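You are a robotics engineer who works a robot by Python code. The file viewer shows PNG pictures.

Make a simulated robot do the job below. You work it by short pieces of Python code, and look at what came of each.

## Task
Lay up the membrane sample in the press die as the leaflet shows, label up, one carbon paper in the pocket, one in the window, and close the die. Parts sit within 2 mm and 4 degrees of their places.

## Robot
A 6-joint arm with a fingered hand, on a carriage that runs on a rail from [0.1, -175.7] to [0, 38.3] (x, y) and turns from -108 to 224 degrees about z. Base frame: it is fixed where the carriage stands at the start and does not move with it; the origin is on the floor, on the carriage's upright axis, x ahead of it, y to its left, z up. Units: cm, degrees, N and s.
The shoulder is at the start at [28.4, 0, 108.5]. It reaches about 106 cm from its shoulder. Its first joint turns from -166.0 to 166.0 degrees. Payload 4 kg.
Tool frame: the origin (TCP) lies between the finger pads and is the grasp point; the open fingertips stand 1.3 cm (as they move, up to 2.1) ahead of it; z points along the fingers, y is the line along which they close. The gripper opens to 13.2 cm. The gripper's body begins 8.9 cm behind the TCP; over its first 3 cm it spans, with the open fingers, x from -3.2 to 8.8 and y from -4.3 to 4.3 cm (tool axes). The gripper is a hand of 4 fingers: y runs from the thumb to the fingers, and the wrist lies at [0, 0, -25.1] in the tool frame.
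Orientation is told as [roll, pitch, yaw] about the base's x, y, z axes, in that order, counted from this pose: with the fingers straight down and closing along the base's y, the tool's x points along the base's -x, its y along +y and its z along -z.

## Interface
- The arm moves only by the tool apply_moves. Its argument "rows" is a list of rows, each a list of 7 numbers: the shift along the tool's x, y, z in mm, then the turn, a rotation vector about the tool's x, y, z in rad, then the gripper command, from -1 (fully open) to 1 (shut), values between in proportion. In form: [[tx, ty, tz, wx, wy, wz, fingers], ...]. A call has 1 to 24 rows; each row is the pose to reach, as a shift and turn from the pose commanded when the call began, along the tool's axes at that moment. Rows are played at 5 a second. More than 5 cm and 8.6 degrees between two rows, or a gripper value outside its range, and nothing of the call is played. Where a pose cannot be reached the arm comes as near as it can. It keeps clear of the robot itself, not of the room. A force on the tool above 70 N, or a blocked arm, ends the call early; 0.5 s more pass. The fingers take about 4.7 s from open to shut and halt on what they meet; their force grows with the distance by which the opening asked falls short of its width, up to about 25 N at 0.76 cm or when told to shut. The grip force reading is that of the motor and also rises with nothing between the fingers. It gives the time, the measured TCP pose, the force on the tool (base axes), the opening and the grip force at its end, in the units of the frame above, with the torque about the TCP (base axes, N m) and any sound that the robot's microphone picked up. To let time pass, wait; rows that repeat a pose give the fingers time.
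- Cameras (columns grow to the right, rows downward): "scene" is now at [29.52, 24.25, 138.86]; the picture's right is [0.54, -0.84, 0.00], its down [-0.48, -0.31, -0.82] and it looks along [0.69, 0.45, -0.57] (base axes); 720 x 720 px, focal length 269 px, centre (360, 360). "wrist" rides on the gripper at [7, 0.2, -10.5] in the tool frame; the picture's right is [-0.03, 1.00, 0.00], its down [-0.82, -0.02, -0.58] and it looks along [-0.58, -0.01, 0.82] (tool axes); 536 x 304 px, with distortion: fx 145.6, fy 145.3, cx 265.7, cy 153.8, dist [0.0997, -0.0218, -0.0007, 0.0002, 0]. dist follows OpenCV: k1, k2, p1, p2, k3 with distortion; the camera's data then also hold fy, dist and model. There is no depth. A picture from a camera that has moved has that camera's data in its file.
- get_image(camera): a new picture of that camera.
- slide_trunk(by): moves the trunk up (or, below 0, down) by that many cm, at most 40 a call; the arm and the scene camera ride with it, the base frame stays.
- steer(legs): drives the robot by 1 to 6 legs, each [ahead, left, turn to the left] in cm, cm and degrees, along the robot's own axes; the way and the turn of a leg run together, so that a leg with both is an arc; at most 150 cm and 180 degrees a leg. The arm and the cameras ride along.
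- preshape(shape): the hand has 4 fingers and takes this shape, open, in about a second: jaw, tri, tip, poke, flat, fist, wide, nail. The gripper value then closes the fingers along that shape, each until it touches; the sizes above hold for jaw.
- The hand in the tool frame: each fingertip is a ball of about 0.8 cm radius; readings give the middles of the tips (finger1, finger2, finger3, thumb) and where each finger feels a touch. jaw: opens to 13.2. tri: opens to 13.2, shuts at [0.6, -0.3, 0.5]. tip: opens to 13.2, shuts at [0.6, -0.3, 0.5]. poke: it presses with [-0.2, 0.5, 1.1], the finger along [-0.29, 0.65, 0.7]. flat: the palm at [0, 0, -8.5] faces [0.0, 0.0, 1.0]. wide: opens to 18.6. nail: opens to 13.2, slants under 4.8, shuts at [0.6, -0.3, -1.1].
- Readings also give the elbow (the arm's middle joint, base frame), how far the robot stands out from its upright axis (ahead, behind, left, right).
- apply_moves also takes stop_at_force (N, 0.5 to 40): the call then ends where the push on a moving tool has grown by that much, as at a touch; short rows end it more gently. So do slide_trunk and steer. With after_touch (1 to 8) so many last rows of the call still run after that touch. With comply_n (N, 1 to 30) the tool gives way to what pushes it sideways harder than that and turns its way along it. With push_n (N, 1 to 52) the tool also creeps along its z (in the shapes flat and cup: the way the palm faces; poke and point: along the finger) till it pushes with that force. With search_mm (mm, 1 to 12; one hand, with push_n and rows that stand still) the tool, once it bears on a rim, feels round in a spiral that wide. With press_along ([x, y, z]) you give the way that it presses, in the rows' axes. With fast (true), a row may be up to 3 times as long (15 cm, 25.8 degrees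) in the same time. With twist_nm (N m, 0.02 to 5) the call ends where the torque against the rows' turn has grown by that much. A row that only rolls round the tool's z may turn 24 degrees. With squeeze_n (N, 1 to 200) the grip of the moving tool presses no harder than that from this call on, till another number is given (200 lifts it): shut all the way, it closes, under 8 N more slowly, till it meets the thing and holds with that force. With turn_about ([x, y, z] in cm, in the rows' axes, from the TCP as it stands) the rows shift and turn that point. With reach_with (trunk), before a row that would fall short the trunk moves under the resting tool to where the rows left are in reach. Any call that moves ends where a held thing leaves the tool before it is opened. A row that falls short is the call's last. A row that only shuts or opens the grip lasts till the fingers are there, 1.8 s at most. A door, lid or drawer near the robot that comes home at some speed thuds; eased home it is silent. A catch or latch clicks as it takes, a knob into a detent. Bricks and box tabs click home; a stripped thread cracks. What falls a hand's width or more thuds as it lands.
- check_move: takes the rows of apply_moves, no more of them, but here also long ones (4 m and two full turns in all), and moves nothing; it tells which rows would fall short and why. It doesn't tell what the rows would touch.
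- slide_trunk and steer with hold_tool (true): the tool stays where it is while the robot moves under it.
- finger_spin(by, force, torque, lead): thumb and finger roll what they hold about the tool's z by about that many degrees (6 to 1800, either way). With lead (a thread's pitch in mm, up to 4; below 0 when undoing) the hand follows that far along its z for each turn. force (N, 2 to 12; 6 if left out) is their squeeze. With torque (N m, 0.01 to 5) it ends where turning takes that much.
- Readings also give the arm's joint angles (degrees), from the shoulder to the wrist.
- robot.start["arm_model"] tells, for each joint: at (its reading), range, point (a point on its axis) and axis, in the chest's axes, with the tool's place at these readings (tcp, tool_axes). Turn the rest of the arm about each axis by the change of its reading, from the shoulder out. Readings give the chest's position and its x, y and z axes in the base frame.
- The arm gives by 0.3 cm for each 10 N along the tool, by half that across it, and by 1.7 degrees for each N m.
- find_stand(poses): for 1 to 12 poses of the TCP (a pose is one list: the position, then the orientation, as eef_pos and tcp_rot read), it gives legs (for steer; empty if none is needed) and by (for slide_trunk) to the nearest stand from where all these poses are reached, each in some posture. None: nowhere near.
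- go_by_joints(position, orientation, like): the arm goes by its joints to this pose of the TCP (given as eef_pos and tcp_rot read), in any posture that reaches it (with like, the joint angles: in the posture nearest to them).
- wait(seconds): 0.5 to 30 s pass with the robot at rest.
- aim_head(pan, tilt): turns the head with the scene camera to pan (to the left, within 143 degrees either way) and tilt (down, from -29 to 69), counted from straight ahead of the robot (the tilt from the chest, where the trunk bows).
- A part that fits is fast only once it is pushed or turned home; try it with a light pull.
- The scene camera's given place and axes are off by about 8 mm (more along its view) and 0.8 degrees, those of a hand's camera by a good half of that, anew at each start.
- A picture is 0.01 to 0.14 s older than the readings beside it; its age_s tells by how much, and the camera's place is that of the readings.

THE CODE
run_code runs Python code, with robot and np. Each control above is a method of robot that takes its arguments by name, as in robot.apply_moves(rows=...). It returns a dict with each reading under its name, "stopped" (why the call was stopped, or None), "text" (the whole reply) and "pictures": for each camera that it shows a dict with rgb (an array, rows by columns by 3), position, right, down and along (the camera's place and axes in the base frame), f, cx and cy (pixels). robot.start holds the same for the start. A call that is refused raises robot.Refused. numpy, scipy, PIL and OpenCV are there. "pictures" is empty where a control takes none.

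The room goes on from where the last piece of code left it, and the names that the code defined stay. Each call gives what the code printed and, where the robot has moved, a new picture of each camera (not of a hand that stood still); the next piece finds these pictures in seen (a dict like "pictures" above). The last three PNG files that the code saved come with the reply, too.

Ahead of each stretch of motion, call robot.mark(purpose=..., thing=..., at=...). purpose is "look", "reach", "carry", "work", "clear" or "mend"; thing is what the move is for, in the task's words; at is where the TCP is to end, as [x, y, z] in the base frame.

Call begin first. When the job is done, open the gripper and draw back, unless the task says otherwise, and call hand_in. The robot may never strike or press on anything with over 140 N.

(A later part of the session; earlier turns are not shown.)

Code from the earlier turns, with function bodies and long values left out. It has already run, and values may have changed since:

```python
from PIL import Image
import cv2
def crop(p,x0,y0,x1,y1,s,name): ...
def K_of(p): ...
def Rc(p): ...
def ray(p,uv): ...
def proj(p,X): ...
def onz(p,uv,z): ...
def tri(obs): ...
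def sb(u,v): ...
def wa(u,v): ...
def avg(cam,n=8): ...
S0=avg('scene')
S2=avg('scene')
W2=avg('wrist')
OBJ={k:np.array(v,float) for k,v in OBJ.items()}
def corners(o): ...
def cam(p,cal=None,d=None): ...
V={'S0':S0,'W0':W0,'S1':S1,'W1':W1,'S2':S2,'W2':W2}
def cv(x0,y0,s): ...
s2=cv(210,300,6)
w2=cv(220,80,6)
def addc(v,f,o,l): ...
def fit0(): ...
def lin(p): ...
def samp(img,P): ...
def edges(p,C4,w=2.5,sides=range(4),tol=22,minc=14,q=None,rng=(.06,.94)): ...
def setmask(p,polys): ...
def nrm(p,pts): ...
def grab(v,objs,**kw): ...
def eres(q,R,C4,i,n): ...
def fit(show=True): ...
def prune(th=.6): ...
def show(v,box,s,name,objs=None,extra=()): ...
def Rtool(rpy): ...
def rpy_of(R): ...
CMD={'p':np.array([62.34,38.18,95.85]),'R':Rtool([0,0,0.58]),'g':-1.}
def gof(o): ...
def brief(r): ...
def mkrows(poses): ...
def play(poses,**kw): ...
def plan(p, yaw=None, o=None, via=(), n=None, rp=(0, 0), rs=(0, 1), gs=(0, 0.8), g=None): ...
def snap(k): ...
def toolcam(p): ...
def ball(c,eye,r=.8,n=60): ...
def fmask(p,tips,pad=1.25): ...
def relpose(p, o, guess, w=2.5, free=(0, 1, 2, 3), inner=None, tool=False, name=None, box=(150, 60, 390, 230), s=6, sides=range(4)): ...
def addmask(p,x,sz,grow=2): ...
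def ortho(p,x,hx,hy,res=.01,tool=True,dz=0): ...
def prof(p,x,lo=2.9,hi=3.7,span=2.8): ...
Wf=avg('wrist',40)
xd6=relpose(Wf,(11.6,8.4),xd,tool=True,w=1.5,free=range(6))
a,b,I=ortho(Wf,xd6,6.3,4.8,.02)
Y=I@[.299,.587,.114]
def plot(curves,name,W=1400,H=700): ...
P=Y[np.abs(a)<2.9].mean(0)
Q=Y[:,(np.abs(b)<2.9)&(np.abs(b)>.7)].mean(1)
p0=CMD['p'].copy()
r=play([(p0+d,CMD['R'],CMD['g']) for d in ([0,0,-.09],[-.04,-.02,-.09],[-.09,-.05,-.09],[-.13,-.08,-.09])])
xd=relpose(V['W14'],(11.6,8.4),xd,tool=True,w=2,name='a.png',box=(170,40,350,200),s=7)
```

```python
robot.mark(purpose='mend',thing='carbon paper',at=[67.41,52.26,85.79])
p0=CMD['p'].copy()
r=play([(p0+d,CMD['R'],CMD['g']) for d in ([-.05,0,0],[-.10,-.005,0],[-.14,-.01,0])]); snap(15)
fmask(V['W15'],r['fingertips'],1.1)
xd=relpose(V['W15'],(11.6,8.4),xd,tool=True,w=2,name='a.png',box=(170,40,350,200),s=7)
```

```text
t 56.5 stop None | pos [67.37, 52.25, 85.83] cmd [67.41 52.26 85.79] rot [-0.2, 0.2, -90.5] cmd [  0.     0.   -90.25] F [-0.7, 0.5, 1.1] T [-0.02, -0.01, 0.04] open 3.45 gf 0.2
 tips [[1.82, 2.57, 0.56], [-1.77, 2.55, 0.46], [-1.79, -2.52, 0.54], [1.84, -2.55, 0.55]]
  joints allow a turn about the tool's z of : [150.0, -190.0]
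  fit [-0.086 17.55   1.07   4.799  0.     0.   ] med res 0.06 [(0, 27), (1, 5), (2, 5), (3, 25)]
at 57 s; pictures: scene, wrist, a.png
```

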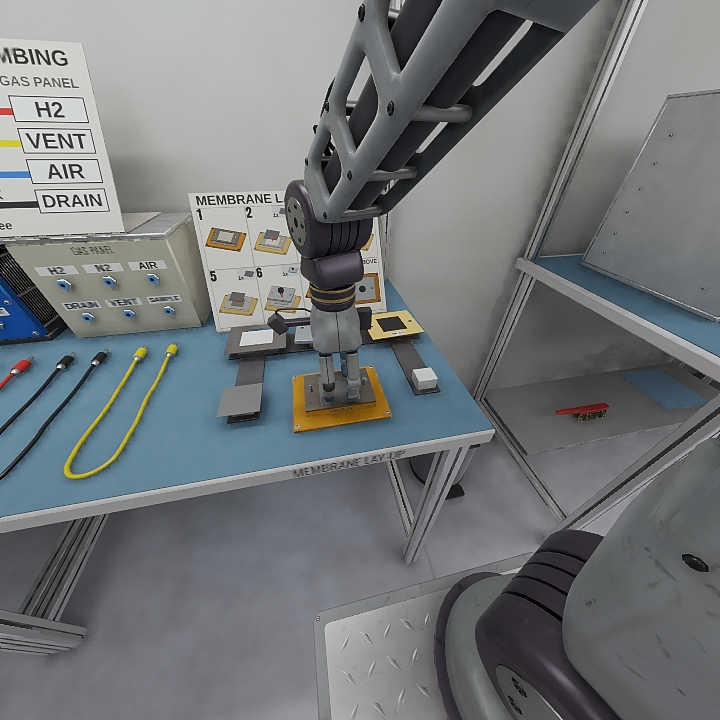

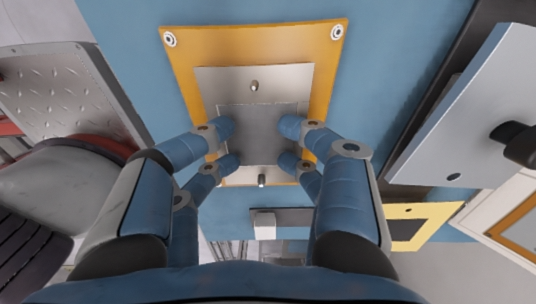

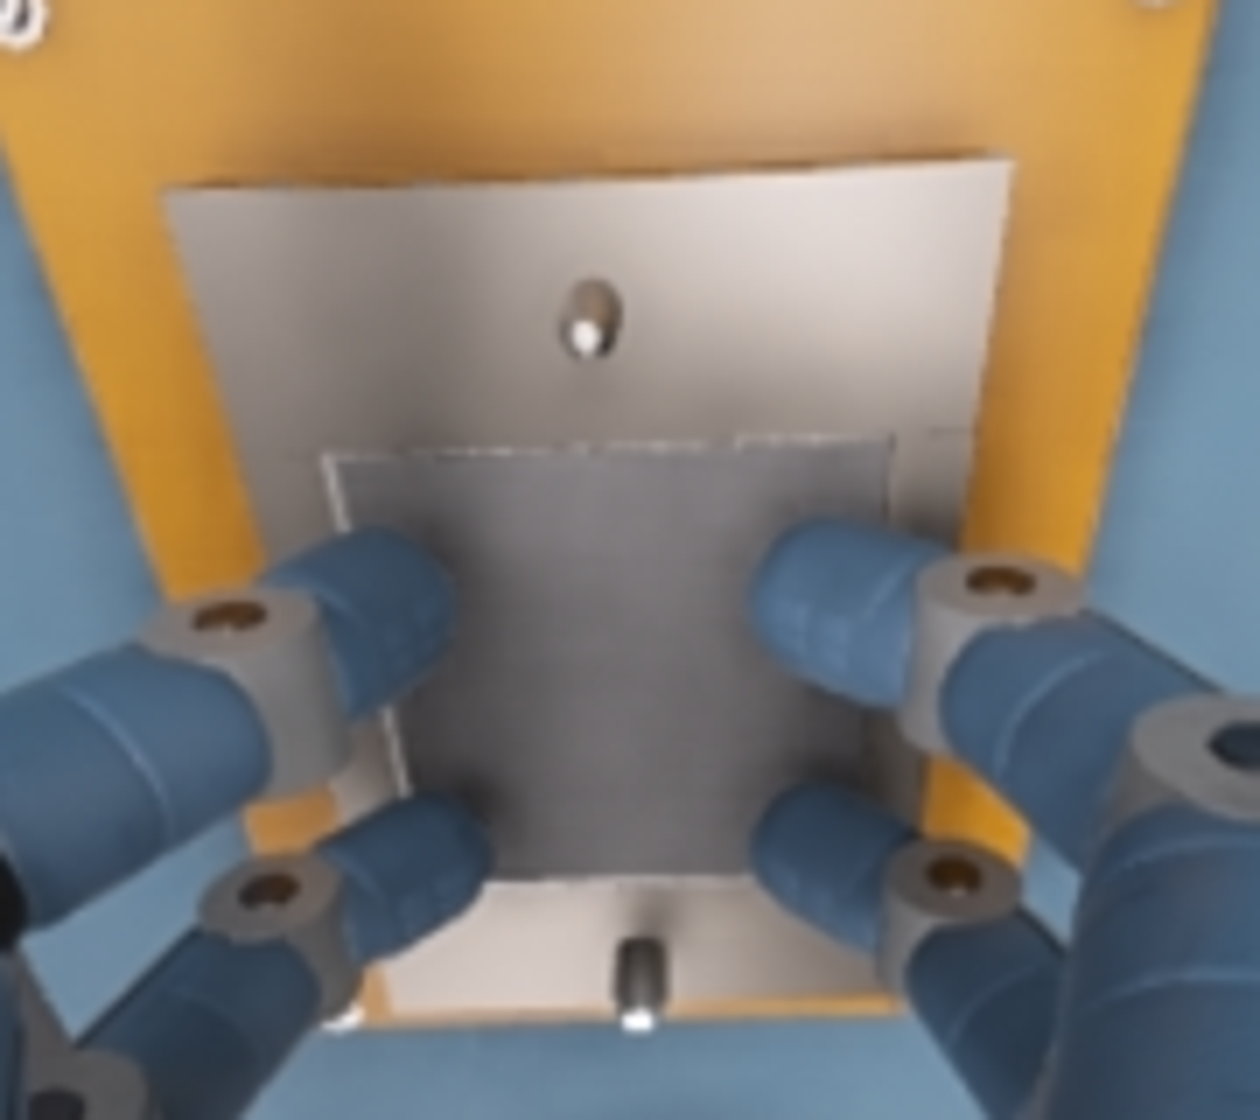

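```python
xd=relpose(V['W15'],(11.6,8.4),[.1,.22,1.42,-.3],tool=True,w=2)
sa=cv(320,270,7); s2a=cv(185,185,7)
for nm,u0,u2 in (('BL',(78,648),(227,1035)),('TL',(217,80),(20,57)),('TR',(1079,246),(1326,20)),('BR',(870,926),(1412,898))):
    print(nm,*tri([(cam(S0),sa(*u0)),(cam(S2),s2a(*u2))]))
print('knob top',*tri([(cam(S0),sb(661,202)),(cam(S2),s2(677,92))]))
# pins
W12=V['W12']; w12=cv(190,50,8)
grab('W12',['top'],w=2); fit(False)
print('thin pin tip',*tri([(cam(W12),w12(493,225)),(cam(S2),s2(601,513))]))
print('thick pin tip',*tri([(cam(W12),w12(552,937)),(cam(S2),s2(926,470)),(cam(W2),w2(599,358))]))
print(onz(cam(V['W3']),[cv(160,0,4)(1330,186),cv(160,0,4)(1064,610)],OBJ['mem'][2]), OBJ['mem'])
crop(V['W3'],470,25,515,65,16,'a.png');crop(V['W3'],405,135,450,170,16,'b.png')
```

```text
fit [ 0.126  0.175  1.411 -0.396  0.     0.   ] med res 0.114 [(0, 30), (1, 24), (2, 80), (3, 22)]
BL [93.902 77.813 81.978] [array([0.1, 0.3]), array([-0.3, -0.3])]
TL [108.222  78.209 108.649] [array([0. , 0.1]), array([-0.1, -0.1])]
TR [110.116  36.194 108.647] [array([-0. , -0.2]), array([0.1, 0.2])]
BR [95.58  35.411 81.893] [array([0. , 0.6]), array([-0.3, -0.6])]
knob top [85.713 52.874 88.506] [array([-0. , -0.1]), array([0.1, 0.1])]
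thin pin tip [67.602 57.009 85.75 ] [array([0.1, 0.3]), array([-0.1,  0. ])]
thick pin tip [67.54  47.588 85.688] [array([-0.2, -0.4]), array([0.5, 0.2]), array([0.3, 0.6])]
[[84.976 42.089 84.813]
 [85.683 32.678 84.813]] [85.343 37.367 84.813  4.068 10.159 12.12 ]
at 57 s; pictures: a.png, b.png
```

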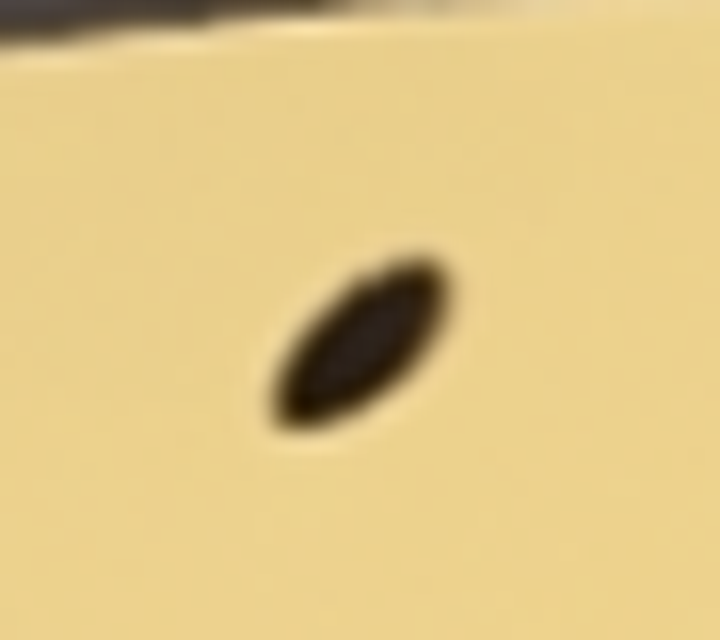

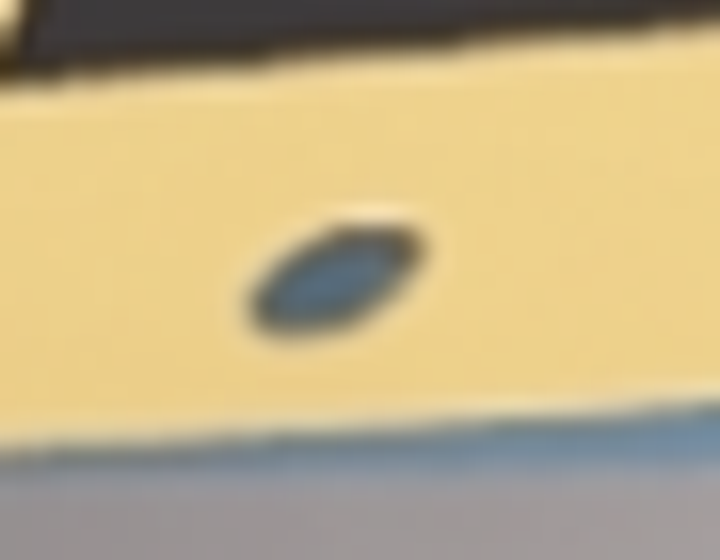

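```python
q=cam(toolcam(W2))
for nm,uv,tip in (('13.2',(363.2,124),7.35),('8.2',(341.8,123.5),4.89),('6.0',(329.2,123),3.84)):
    d=ray(q,uv)[0]; X=q['position']+d*(2.8-q['position'][0])/d[0]; print(nm,X,'lean in deg',np.degrees(np.arctan2(X[1]-tip,.5-X[2])))
m=OBJ['mem']
robot.mark(purpose='reach',thing='membrane sample',at=[85.33,37.4,88.2])
r=play(plan([85.33,37.4,88.2],yaw=-90+4.15,o=11.4,via=[[67.41,52.26,93],[68,52,91.5],[80,37.4,92],[85.33,37.4,92]],n=20,gs=(.15,.95))); snap(16)
fmask(V['W16'],r['fingertips'],1.2)
xm=relpose(V['W16'],(12.1,10.12),[0,0,3.3,0],inner=(5.75,5.75),tool=True,w=3,name='a.png',box=(150,30,390,210),s=6)
crop(V['S16'],295,355,395,425,12,'b.png')
```

```text
13.2 [ 2.8    6.946 -1.845] lean in deg -9.784333640774472
8.2 [ 2.8    5.782 -1.624] lean in deg 22.770441202063168
6.0 [ 2.8    5.065 -1.459] lean in deg 32.00989589143488
t 61.0 stop None | pos [85.3, 37.42, 88.24] cmd [85.33 37.4  88.2 ] rot [0.0, 0.4, -85.8] cmd [  0.     0.   -85.85] F [0.7, 0.0, -0.2] T [0.0, 0.02, -0.01] open 10.9 gf 0.2
 tips [[1.78, 6.36, 0.49], [-1.81, 6.37, 0.5], [-1.77, -6.35, 0.64], [1.77, -6.53, 0.5]]
  joints allow a turn about the tool's z of : [170.0, -160.0]
  fit [ 0.057 -0.039  3.396  0.141  0.     0.   ] med res 0.177 [(0, 78), (1, 80), (2, 80), (3, 80), (0, 49), (1, 51), (2, 62), (3, 51)]
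at 61 s; pictures: scene, wrist, a.png, b.png
```

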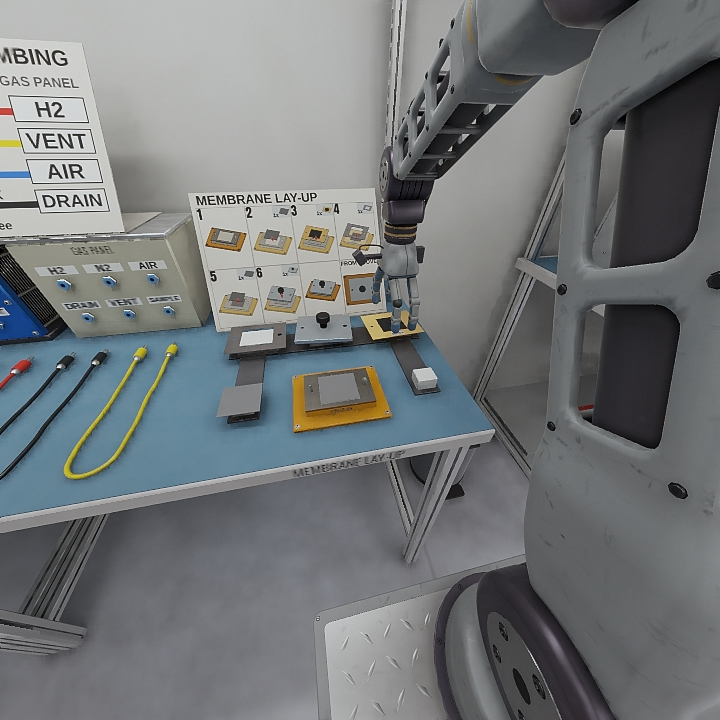

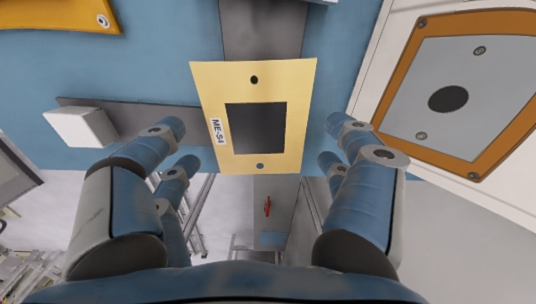

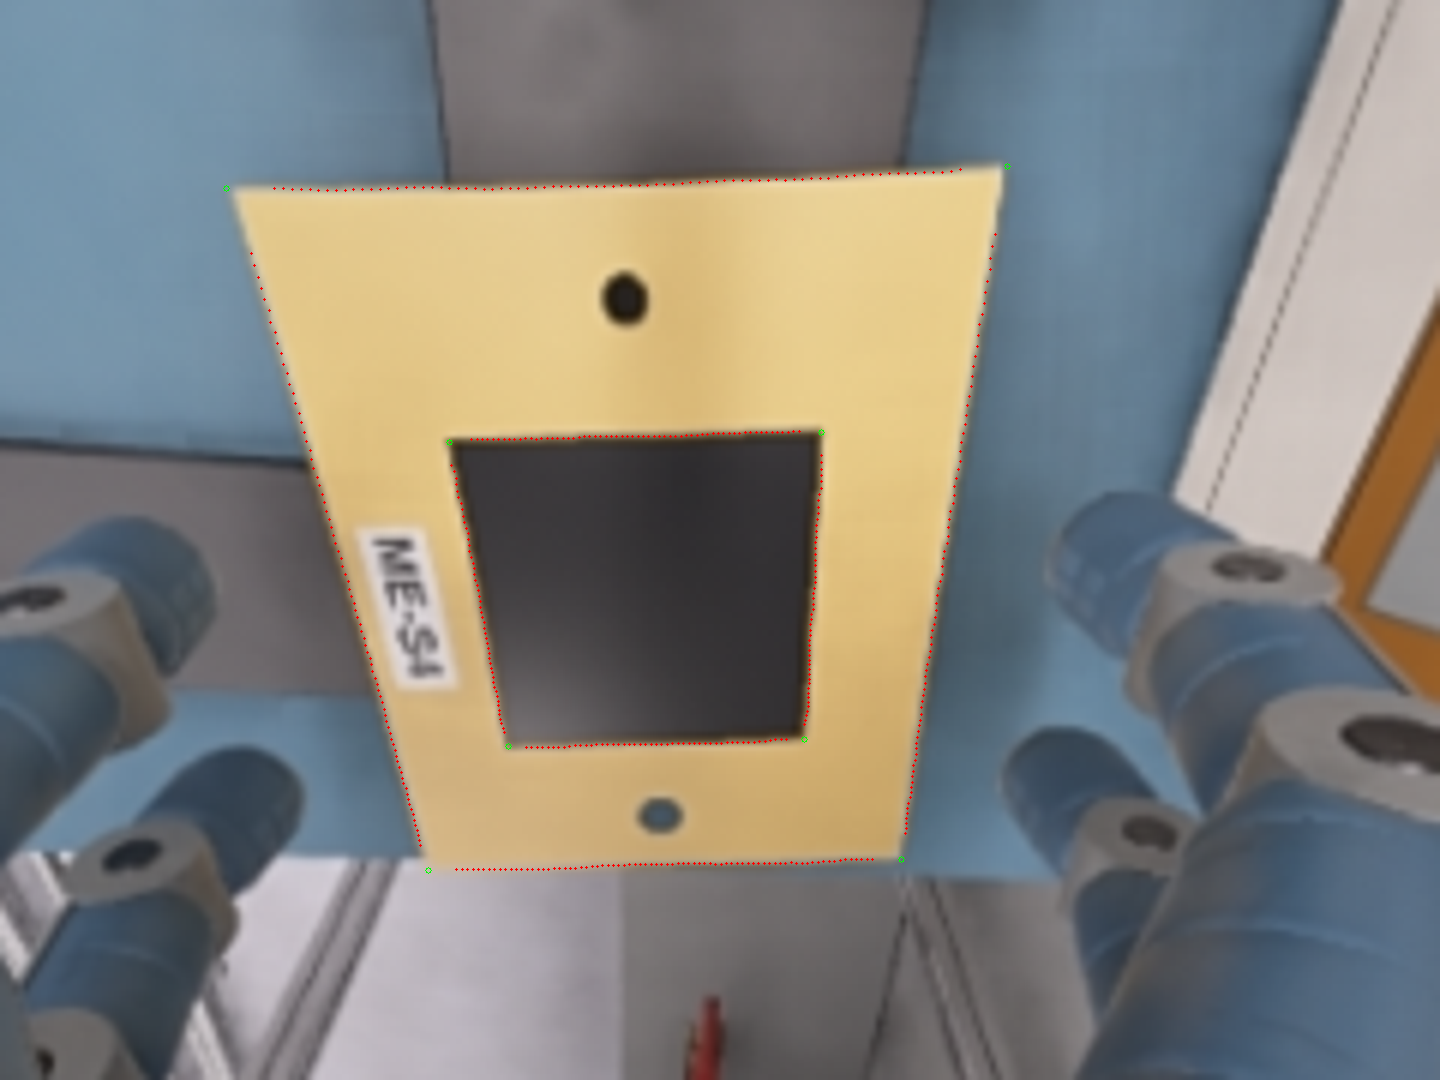

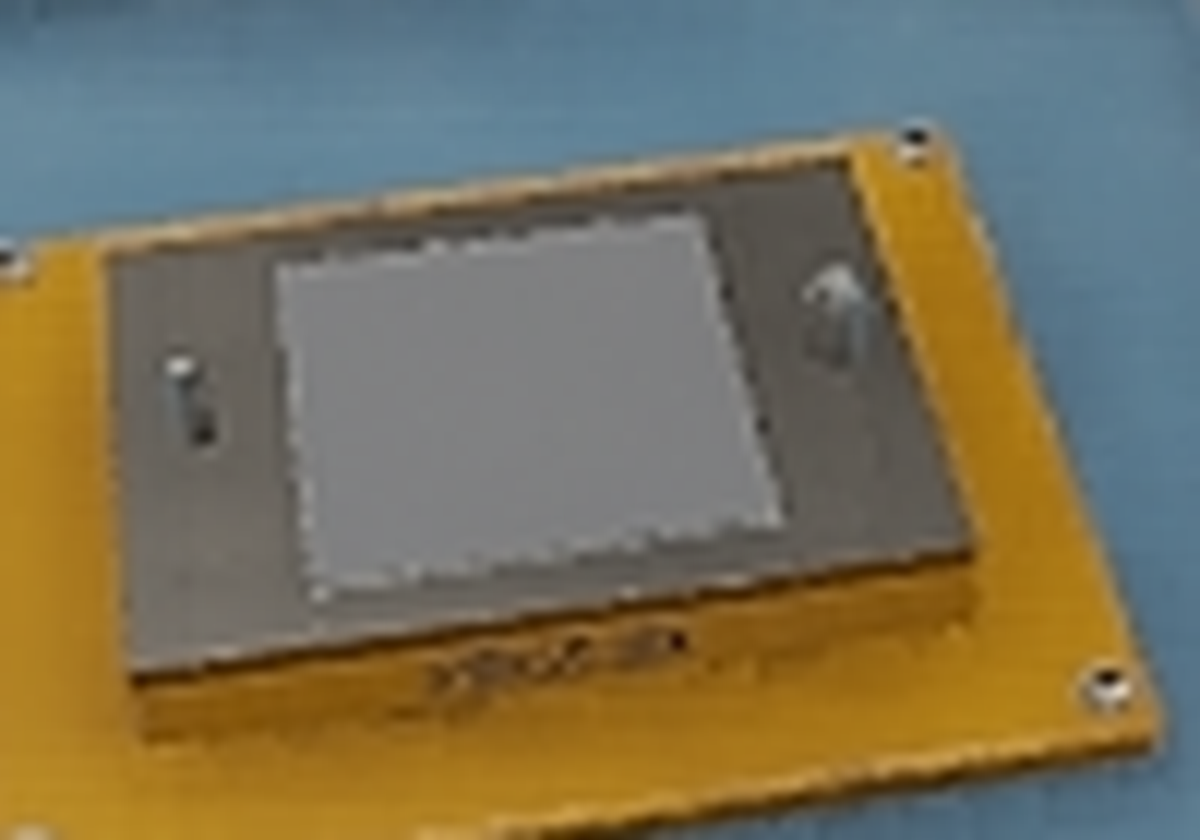

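```python
robot.mark(purpose='reach',thing='membrane sample',at=[85.29,37.43,85.08])
ps=plan([85.29,37.43,85.08],yaw=-85.95,o=10.9,n=6)
r=play(ps,stop_at_force=6); snap(17)
fmask(V['W17'],r['fingertips'],1.2)
xm=relpose(V['W17'],(12.06,10.06),[0,0,.25,0],inner=(5.78,5.78),tool=True,w=3)
if r['stopped'] is None and abs(xm[1])<.2 and 0.05<xm[2]<.42:
    r=play([(CMD['p'],CMD['R'],1.)],squeeze_n=4); snap(18)
    fmask(V['W18'],r['fingertips'],1.2)
    xm=relpose(V['W18'],(12.06,10.06),xm,inner=(5.78,5.78),tool=True,w=3,free=range(6),name='a.png',box=(150,30,390,210),s=6)
```

```text
t 62.9 stop None | pos [85.17, 37.3, 85.15] cmd [85.29 37.43 85.08] rot [0.0, 0.4, -85.8] cmd [  0.     0.   -85.95] F [0.3, -0.1, 0.5] T [-0.02, 0.04, -0.01] open 10.86 gf 0.0
 tips [[1.81, 6.26, 0.58], [-1.87, 6.21, 0.47], [-1.78, -6.19, 0.52], [1.78, -6.33, 0.66]]
  joints allow a turn about the tool's z of : [170.0, -160.0]
  fit [0.083 0.022 0.238 0.18  0.    0.   ] med res 0.115 [(0, 80), (1, 55), (2, 80), (3, 53), (0, 58), (1, 57), (2, 76), (3, 58)]
t 64.4 stop None | pos [85.18, 37.3, 85.17] cmd [85.29 37.43 85.08] rot [0.0, 0.4, -85.8] cmd [  0.     0.   -85.95] F [0.7, 0.6, -0.1] T [-0.02, 0.01, 0.0] open 8.78 gf 4.0
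 tips [[1.74, 5.03, 0.56], [-1.88, 5.07, 0.53], [-1.87, -5.06, 0.53], [1.85, -5.26, 0.47]]
  mean force : [-0.22, -0.12, 0.03]
  touch : [[1.92, 5.06, -1.31], [-1.87, 5.24, -1.63], [-1.74, -4.62, 0.03], [1.93, -4.71, 0.33]]
  joints allow a turn about the tool's z of : [170.0, -160.0]
  fit [ 0.082  0.179  0.224  2.162 -0.178  4.446] med res 0.071 [(0, 10), (2, 18), (3, 9), (0, 34), (1, 8), (2, 78), (3, 56)]
at 64 s; pictures: scene, wrist, a.png
```

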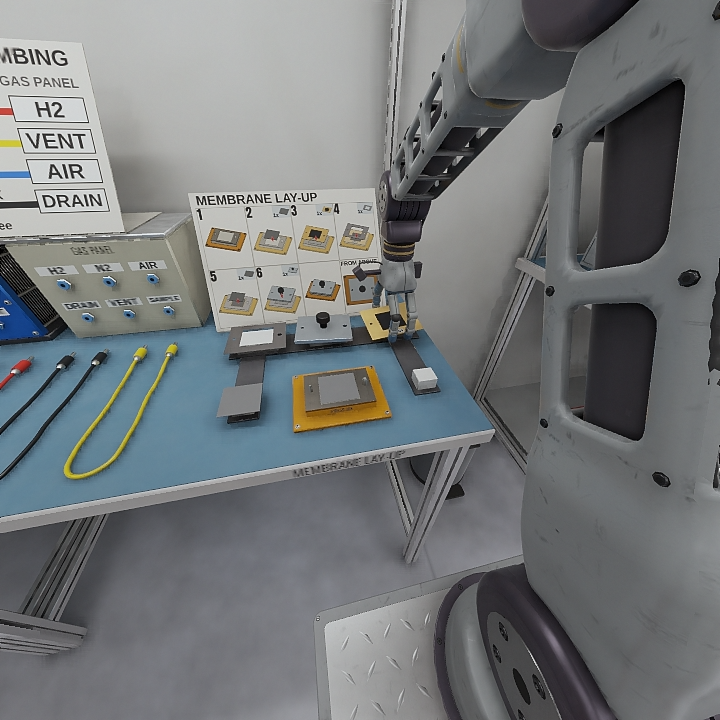

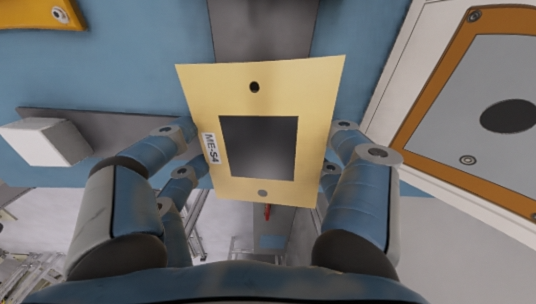

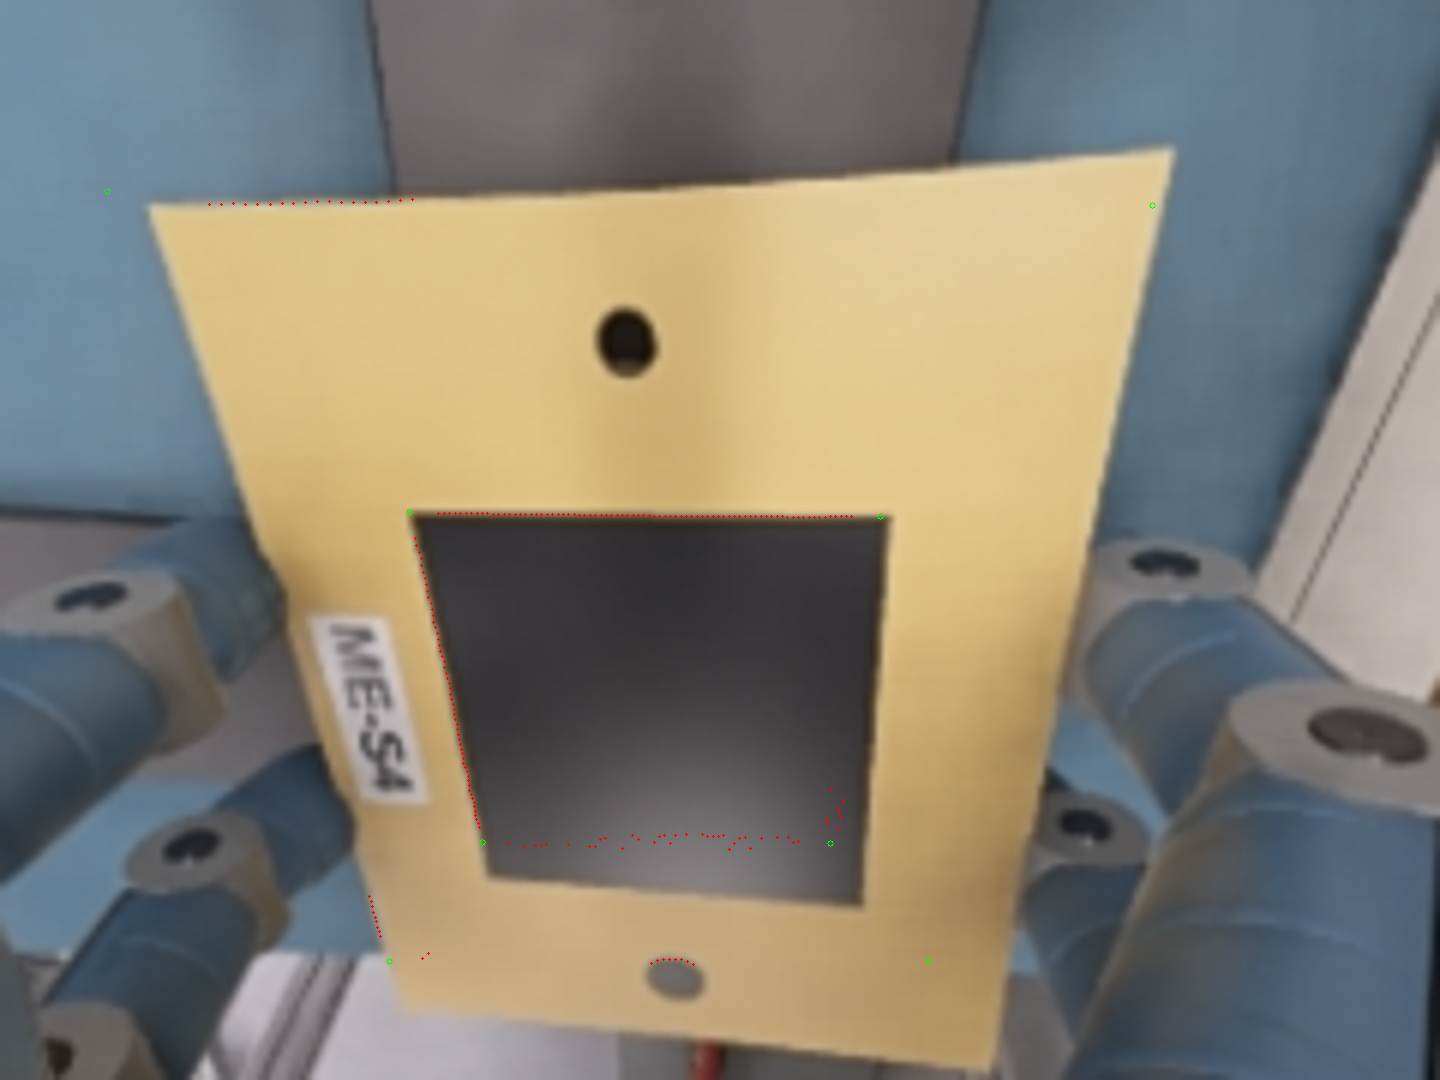

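```python
robot.mark(purpose='mend',thing='membrane sample',at=[85.29,37.45,86.05])
p0=CMD['p'].copy(); R_=CMD['R']
ps=[(p0+[0,0,dz],R_,gof(o)) for dz,o in ((0,8.8),(0,9.1),(0,9.4),(0,9.7),(0,10.0),(0,10.3),(0,10.6),(0.1,10.8),(.4,10.8),(.75,10.8),(.97,10.8))]
r=play(ps); snap(19)
fmask(V['W19'],r['fingertips'],1.2)
xm=relpose(V['W19'],(12.06,10.06),[0.08,0,1.2,0],inner=(5.78,5.78),tool=True,w=5,name='a.png',box=(150,30,390,210),s=6)
```

```text
t 68.1 stop None | pos [85.31, 37.41, 86.16] cmd [85.29 37.43 86.05] rot [0.0, 0.4, -85.8] cmd [  0.     0.   -85.95] F [-0.2, 0.6, 0.4] T [0.01, 0.02, -0.01] open 10.67 gf 0.0
 tips [[1.74, 6.26, 0.44], [-1.81, 6.17, 0.52], [-1.8, -6.17, 0.59], [1.78, -6.22, 0.51]]
  joints allow a turn about the tool's z of : [170.0, -160.0]
  fit [ 0.139  0.017  1.167 -0.434  0.     0.   ] med res 0.106 [(0, 80), (1, 76), (2, 80), (3, 80), (0, 55), (1, 56), (2, 72), (3, 56)]
at 68 s; pictures: scene, wrist, a.png
```

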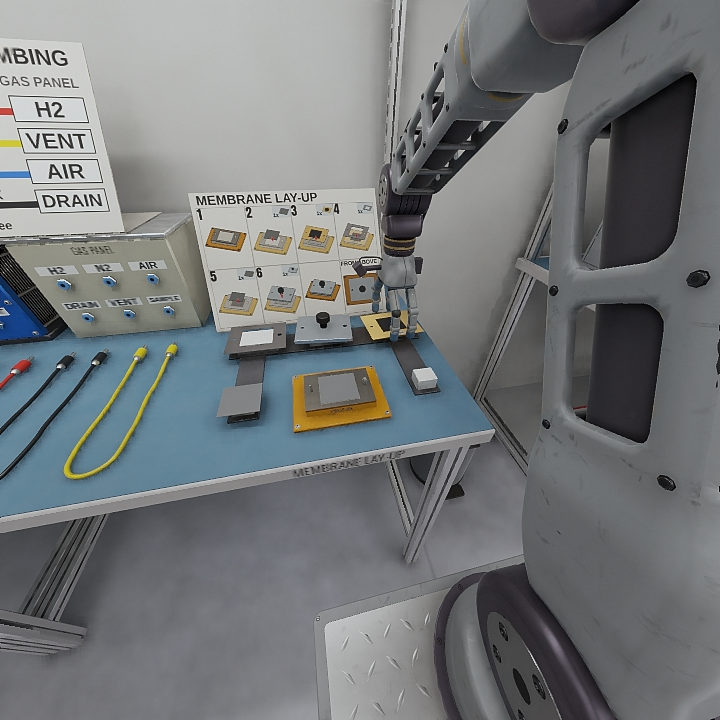

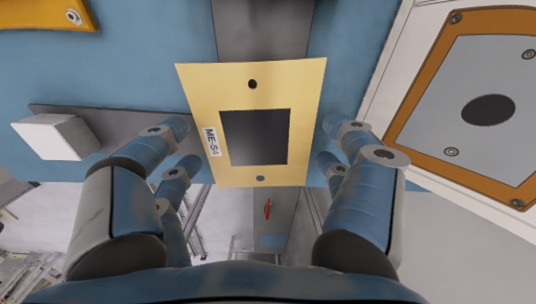

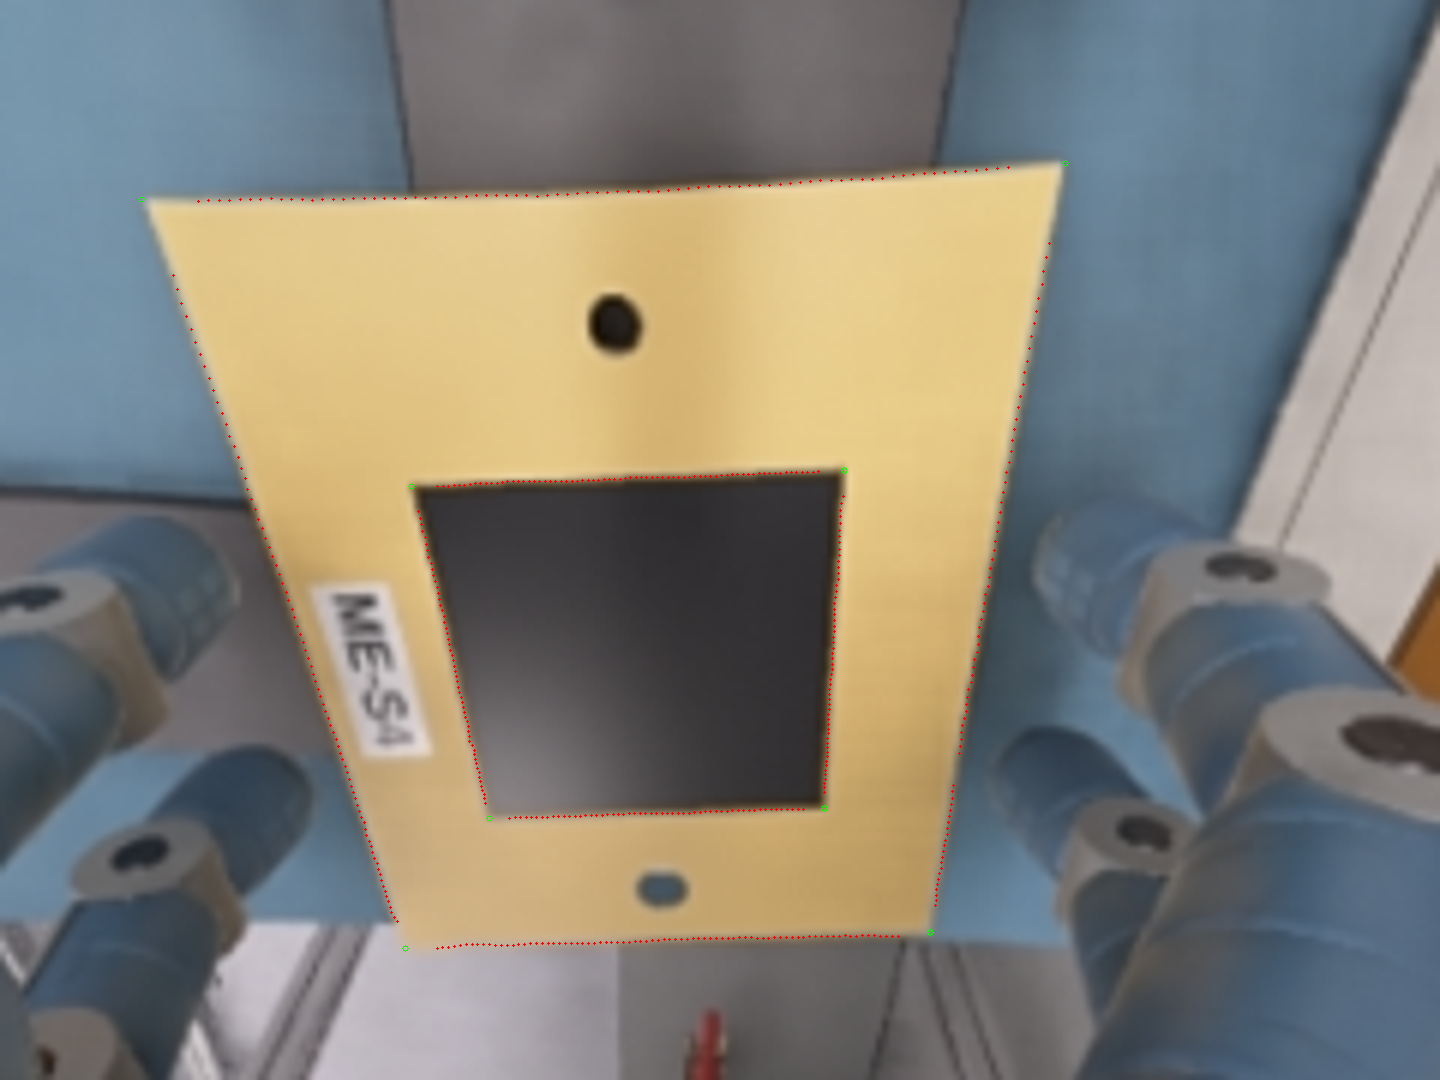

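```python
robot.mark(purpose='reach',thing='membrane sample',at=[85.29,37.45,86.1])
p=np.array([85.29,37.45,86.1]); R_=Rtool([0,0,-85.55])
r=play([(p,R_,CMD['g']),(p,R_,1.)],squeeze_n=4); snap(20)
fmask(V['W20'],r['fingertips'],1.2)
xm=relpose(V['W20'],(12.06,10.06),xm,inner=(5.78,5.78),tool=True,w=3,free=range(6),name='a.png',box=(150,30,390,210),s=6)
```

```text
t 73.7 stop None | pos [85.24, 37.5, 86.38] cmd [85.29 37.45 86.1 ] rot [-0.1, 0.4, -85.3] cmd [  0.     0.   -85.55] F [1.4, 0.0, 3.5] T [-0.02, 0.07, 0.0] open 3.56 gf 3.9
 tips [[1.81, 4.3, 0.46], [-1.83, 4.34, 0.47], [-1.79, -4.47, 0.47], [1.81, -0.49, 0.35]]
  touch : [[1.45, 4.41, 1.37], [-2.09, 4.39, 1.32], [-2.13, -4.72, 1.34], None]
  joints allow a turn about the tool's z of : [170.0, -160.0]
  fit [ 0.002 -0.056  1.397 -0.816 -1.153 -0.565] med res 0.064 [(0, 80), (1, 7), (2, 80), (3, 6), (0, 43), (1, 4), (2, 67)]
at 77 s; pictures: scene, wrist, a.png
```

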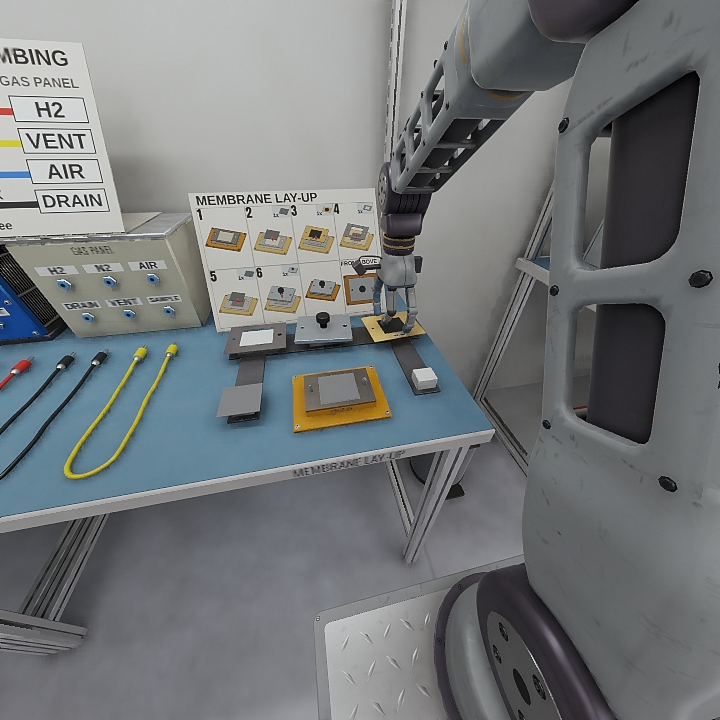

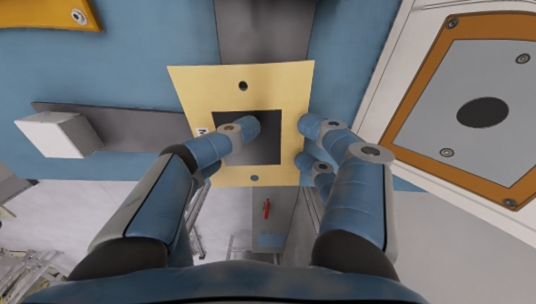

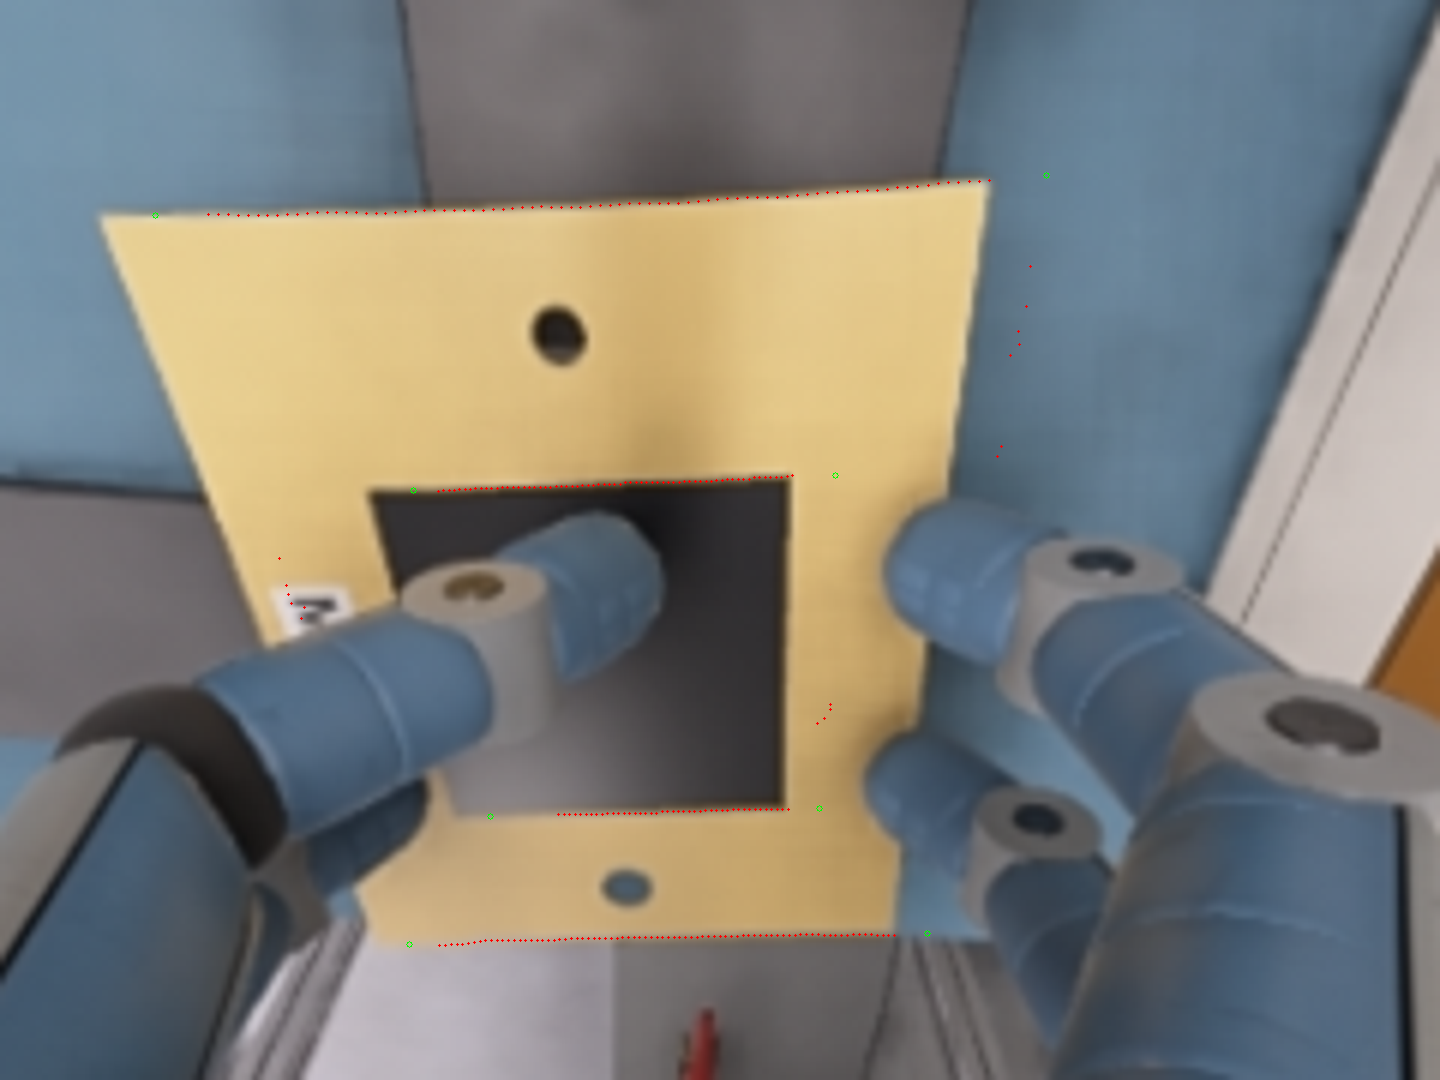

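```python
robot.mark(purpose='mend',thing='membrane sample',at=[84.65,37.4,87.0])
p0=CMD['p'].copy(); R_=CMD['R']
ps=[(p0+[0,0,.6],R_,gof(11.2)),(p0+[0,0,.9],R_,gof(11.2))]+[(p0+np.array([-.64,-.05,0])*s+[0,0,.9],R_,gof(11.2)) for s in np.linspace(.1,1,16)]
r=play(ps); snap(21)
fmask(V['W21'],r['fingertips'],1.2)
xm=relpose(V['W21'],(12.06,10.06),[0.08,0,2.1,0],inner=(5.78,5.78),tool=True,w=7,name='a.png',box=(150,30,390,210),s=6)
```

```text
t 81.3 stop None | pos [84.66, 37.34, 86.9] cmd [84.65 37.4  87.  ] rot [0.0, 0.2, -85.5] cmd [  0.     0.   -85.55] F [-0.6, 0.7, 0.8] T [-0.01, 0.0, -0.02] open 11.01 gf 0.0
 tips [[1.86, 6.34, 0.43], [-1.72, 6.25, 0.43], [-1.78, -6.44, 0.52], [1.71, -6.31, 0.51]]
  joints allow a turn about the tool's z of : [170.0, -160.0]
  fit [ 0.162 -0.315  2.121  0.046  0.     0.   ] med res 0.107 [(0, 80), (1, 80), (2, 80), (3, 80), (0, 53), (1, 54), (2, 67), (3, 55)]
at 81 s; pictures: scene, wrist, a.png
```

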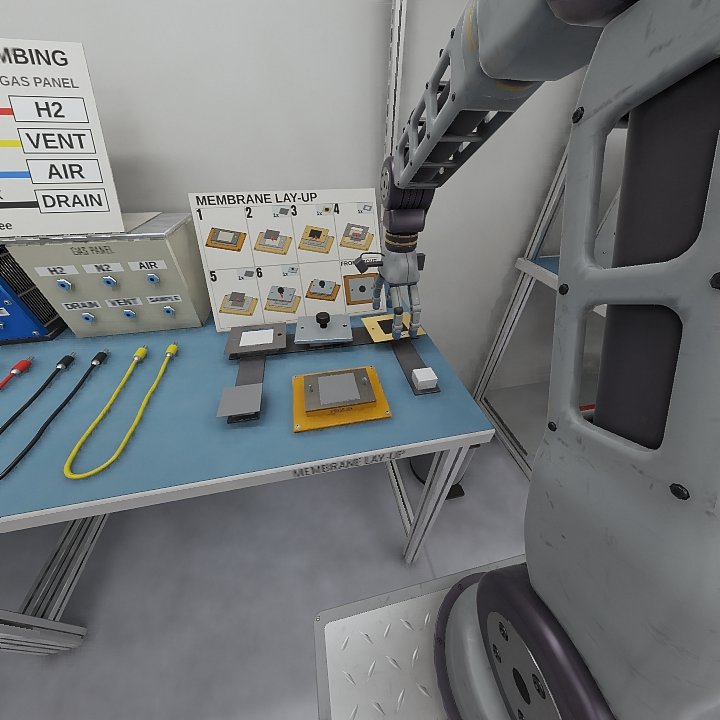

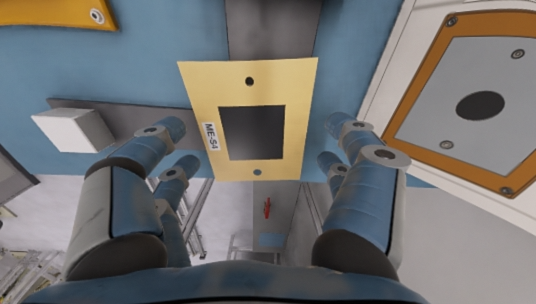

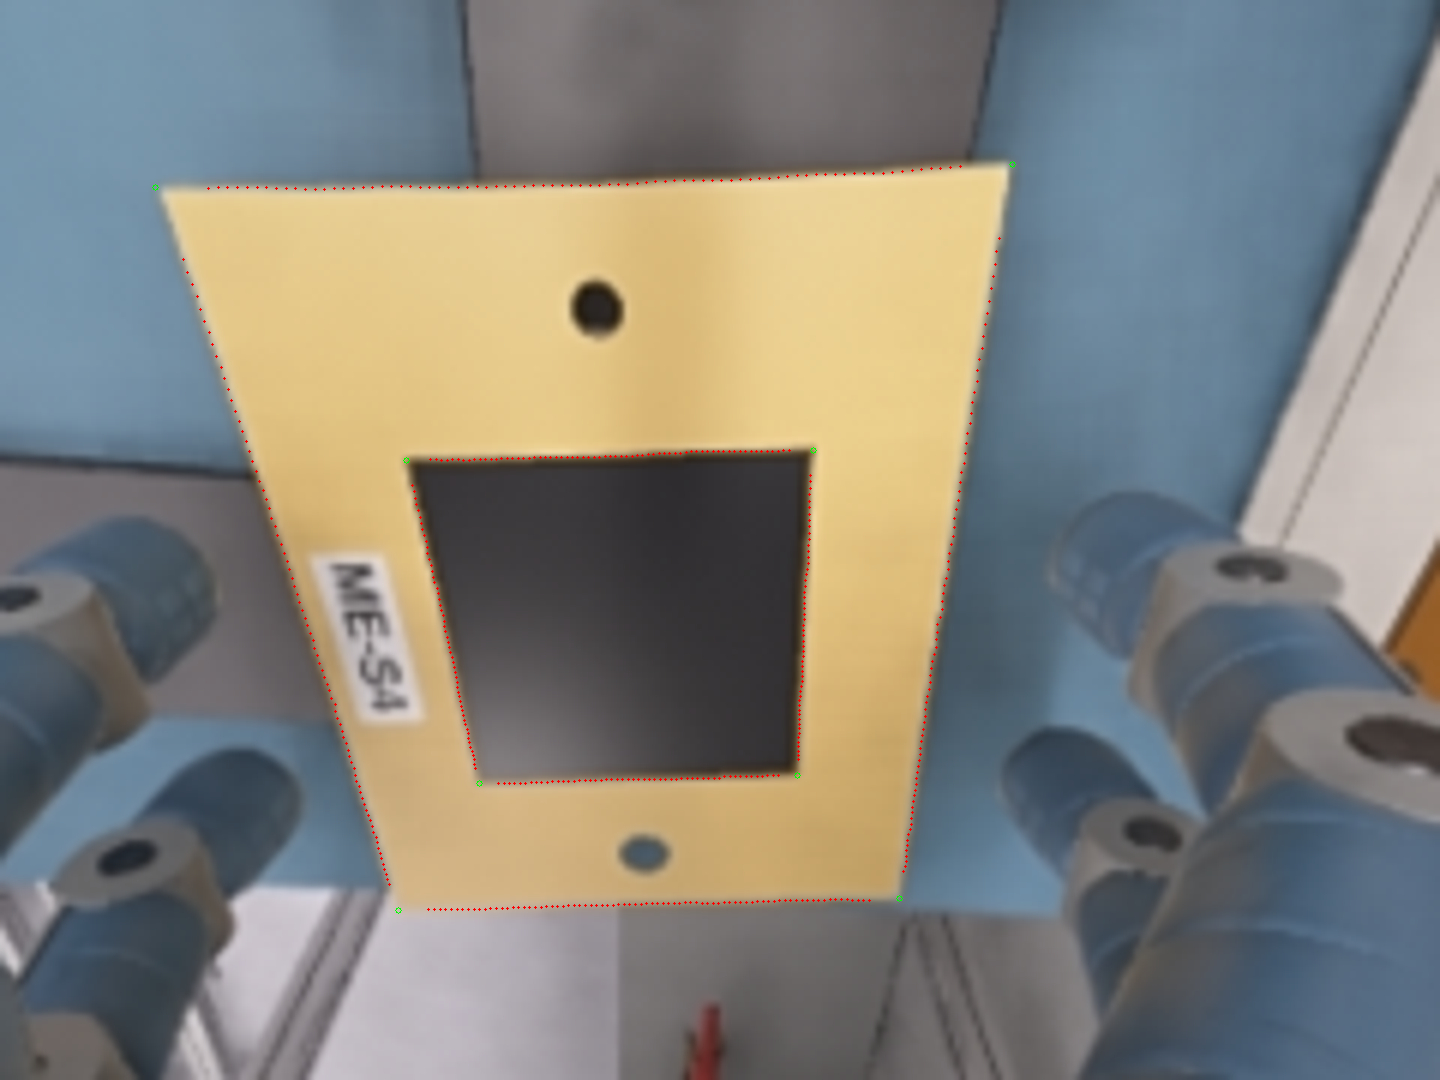

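```python
p=CMD['p']+CMD['R']@np.array([.1,-.315,2.07])
robot.mark(purpose='reach',thing='membrane sample',at=p.tolist())
ps=plan(p,via=[[p[0],p[1],86.9]],o=10.8,n=6)
ps+=[(p,CMD['R'],gof(o)) for o in (10.4,10.0,9.6,9.6)]
r=play(ps,squeeze_n=1.5); snap(22)
fmask(V['W22'],r['fingertips'],1.2)
MS=(12.06,10.06); MI=(5.78,5.78)
xm=relpose(V['W22'],MS,[0.06,0,.05,0],inner=MI,tool=True,w=4,free=range(6),name='a.png',box=(150,30,390,210),s=6)
```

```text
t 84.3 stop None | pos [84.3, 37.37, 84.98] cmd [84.33 37.48 84.93] rot [0.0, 0.2, -85.5] cmd [  0.     0.   -85.55] F [-0.3, -0.4, 0.5] T [-0.02, -0.03, 0.01] open 9.63 gf 1.1
 tips [[1.86, 5.58, 0.62], [-1.88, 5.5, 0.52], [-1.79, -5.6, 0.57], [1.77, -5.7, 0.52]]
  mean force : [0.11, -0.19, 0.0]
  touch : [[1.86, 5.02, 0.01], [-1.76, 5.0, -0.06], [-1.87, -5.04, 0.02], [1.78, -4.97, 0.05]]
  joints allow a turn about the tool's z of : [170.0, -160.0]
  fit [ 0.011  0.04  -0.064  0.372 -0.266 -1.443] med res 0.066 [(0, 80), (1, 36), (2, 80), (3, 37), (0, 59), (1, 58), (2, 77), (3, 59)]
at 84 s; pictures: scene, wrist, a.png
```

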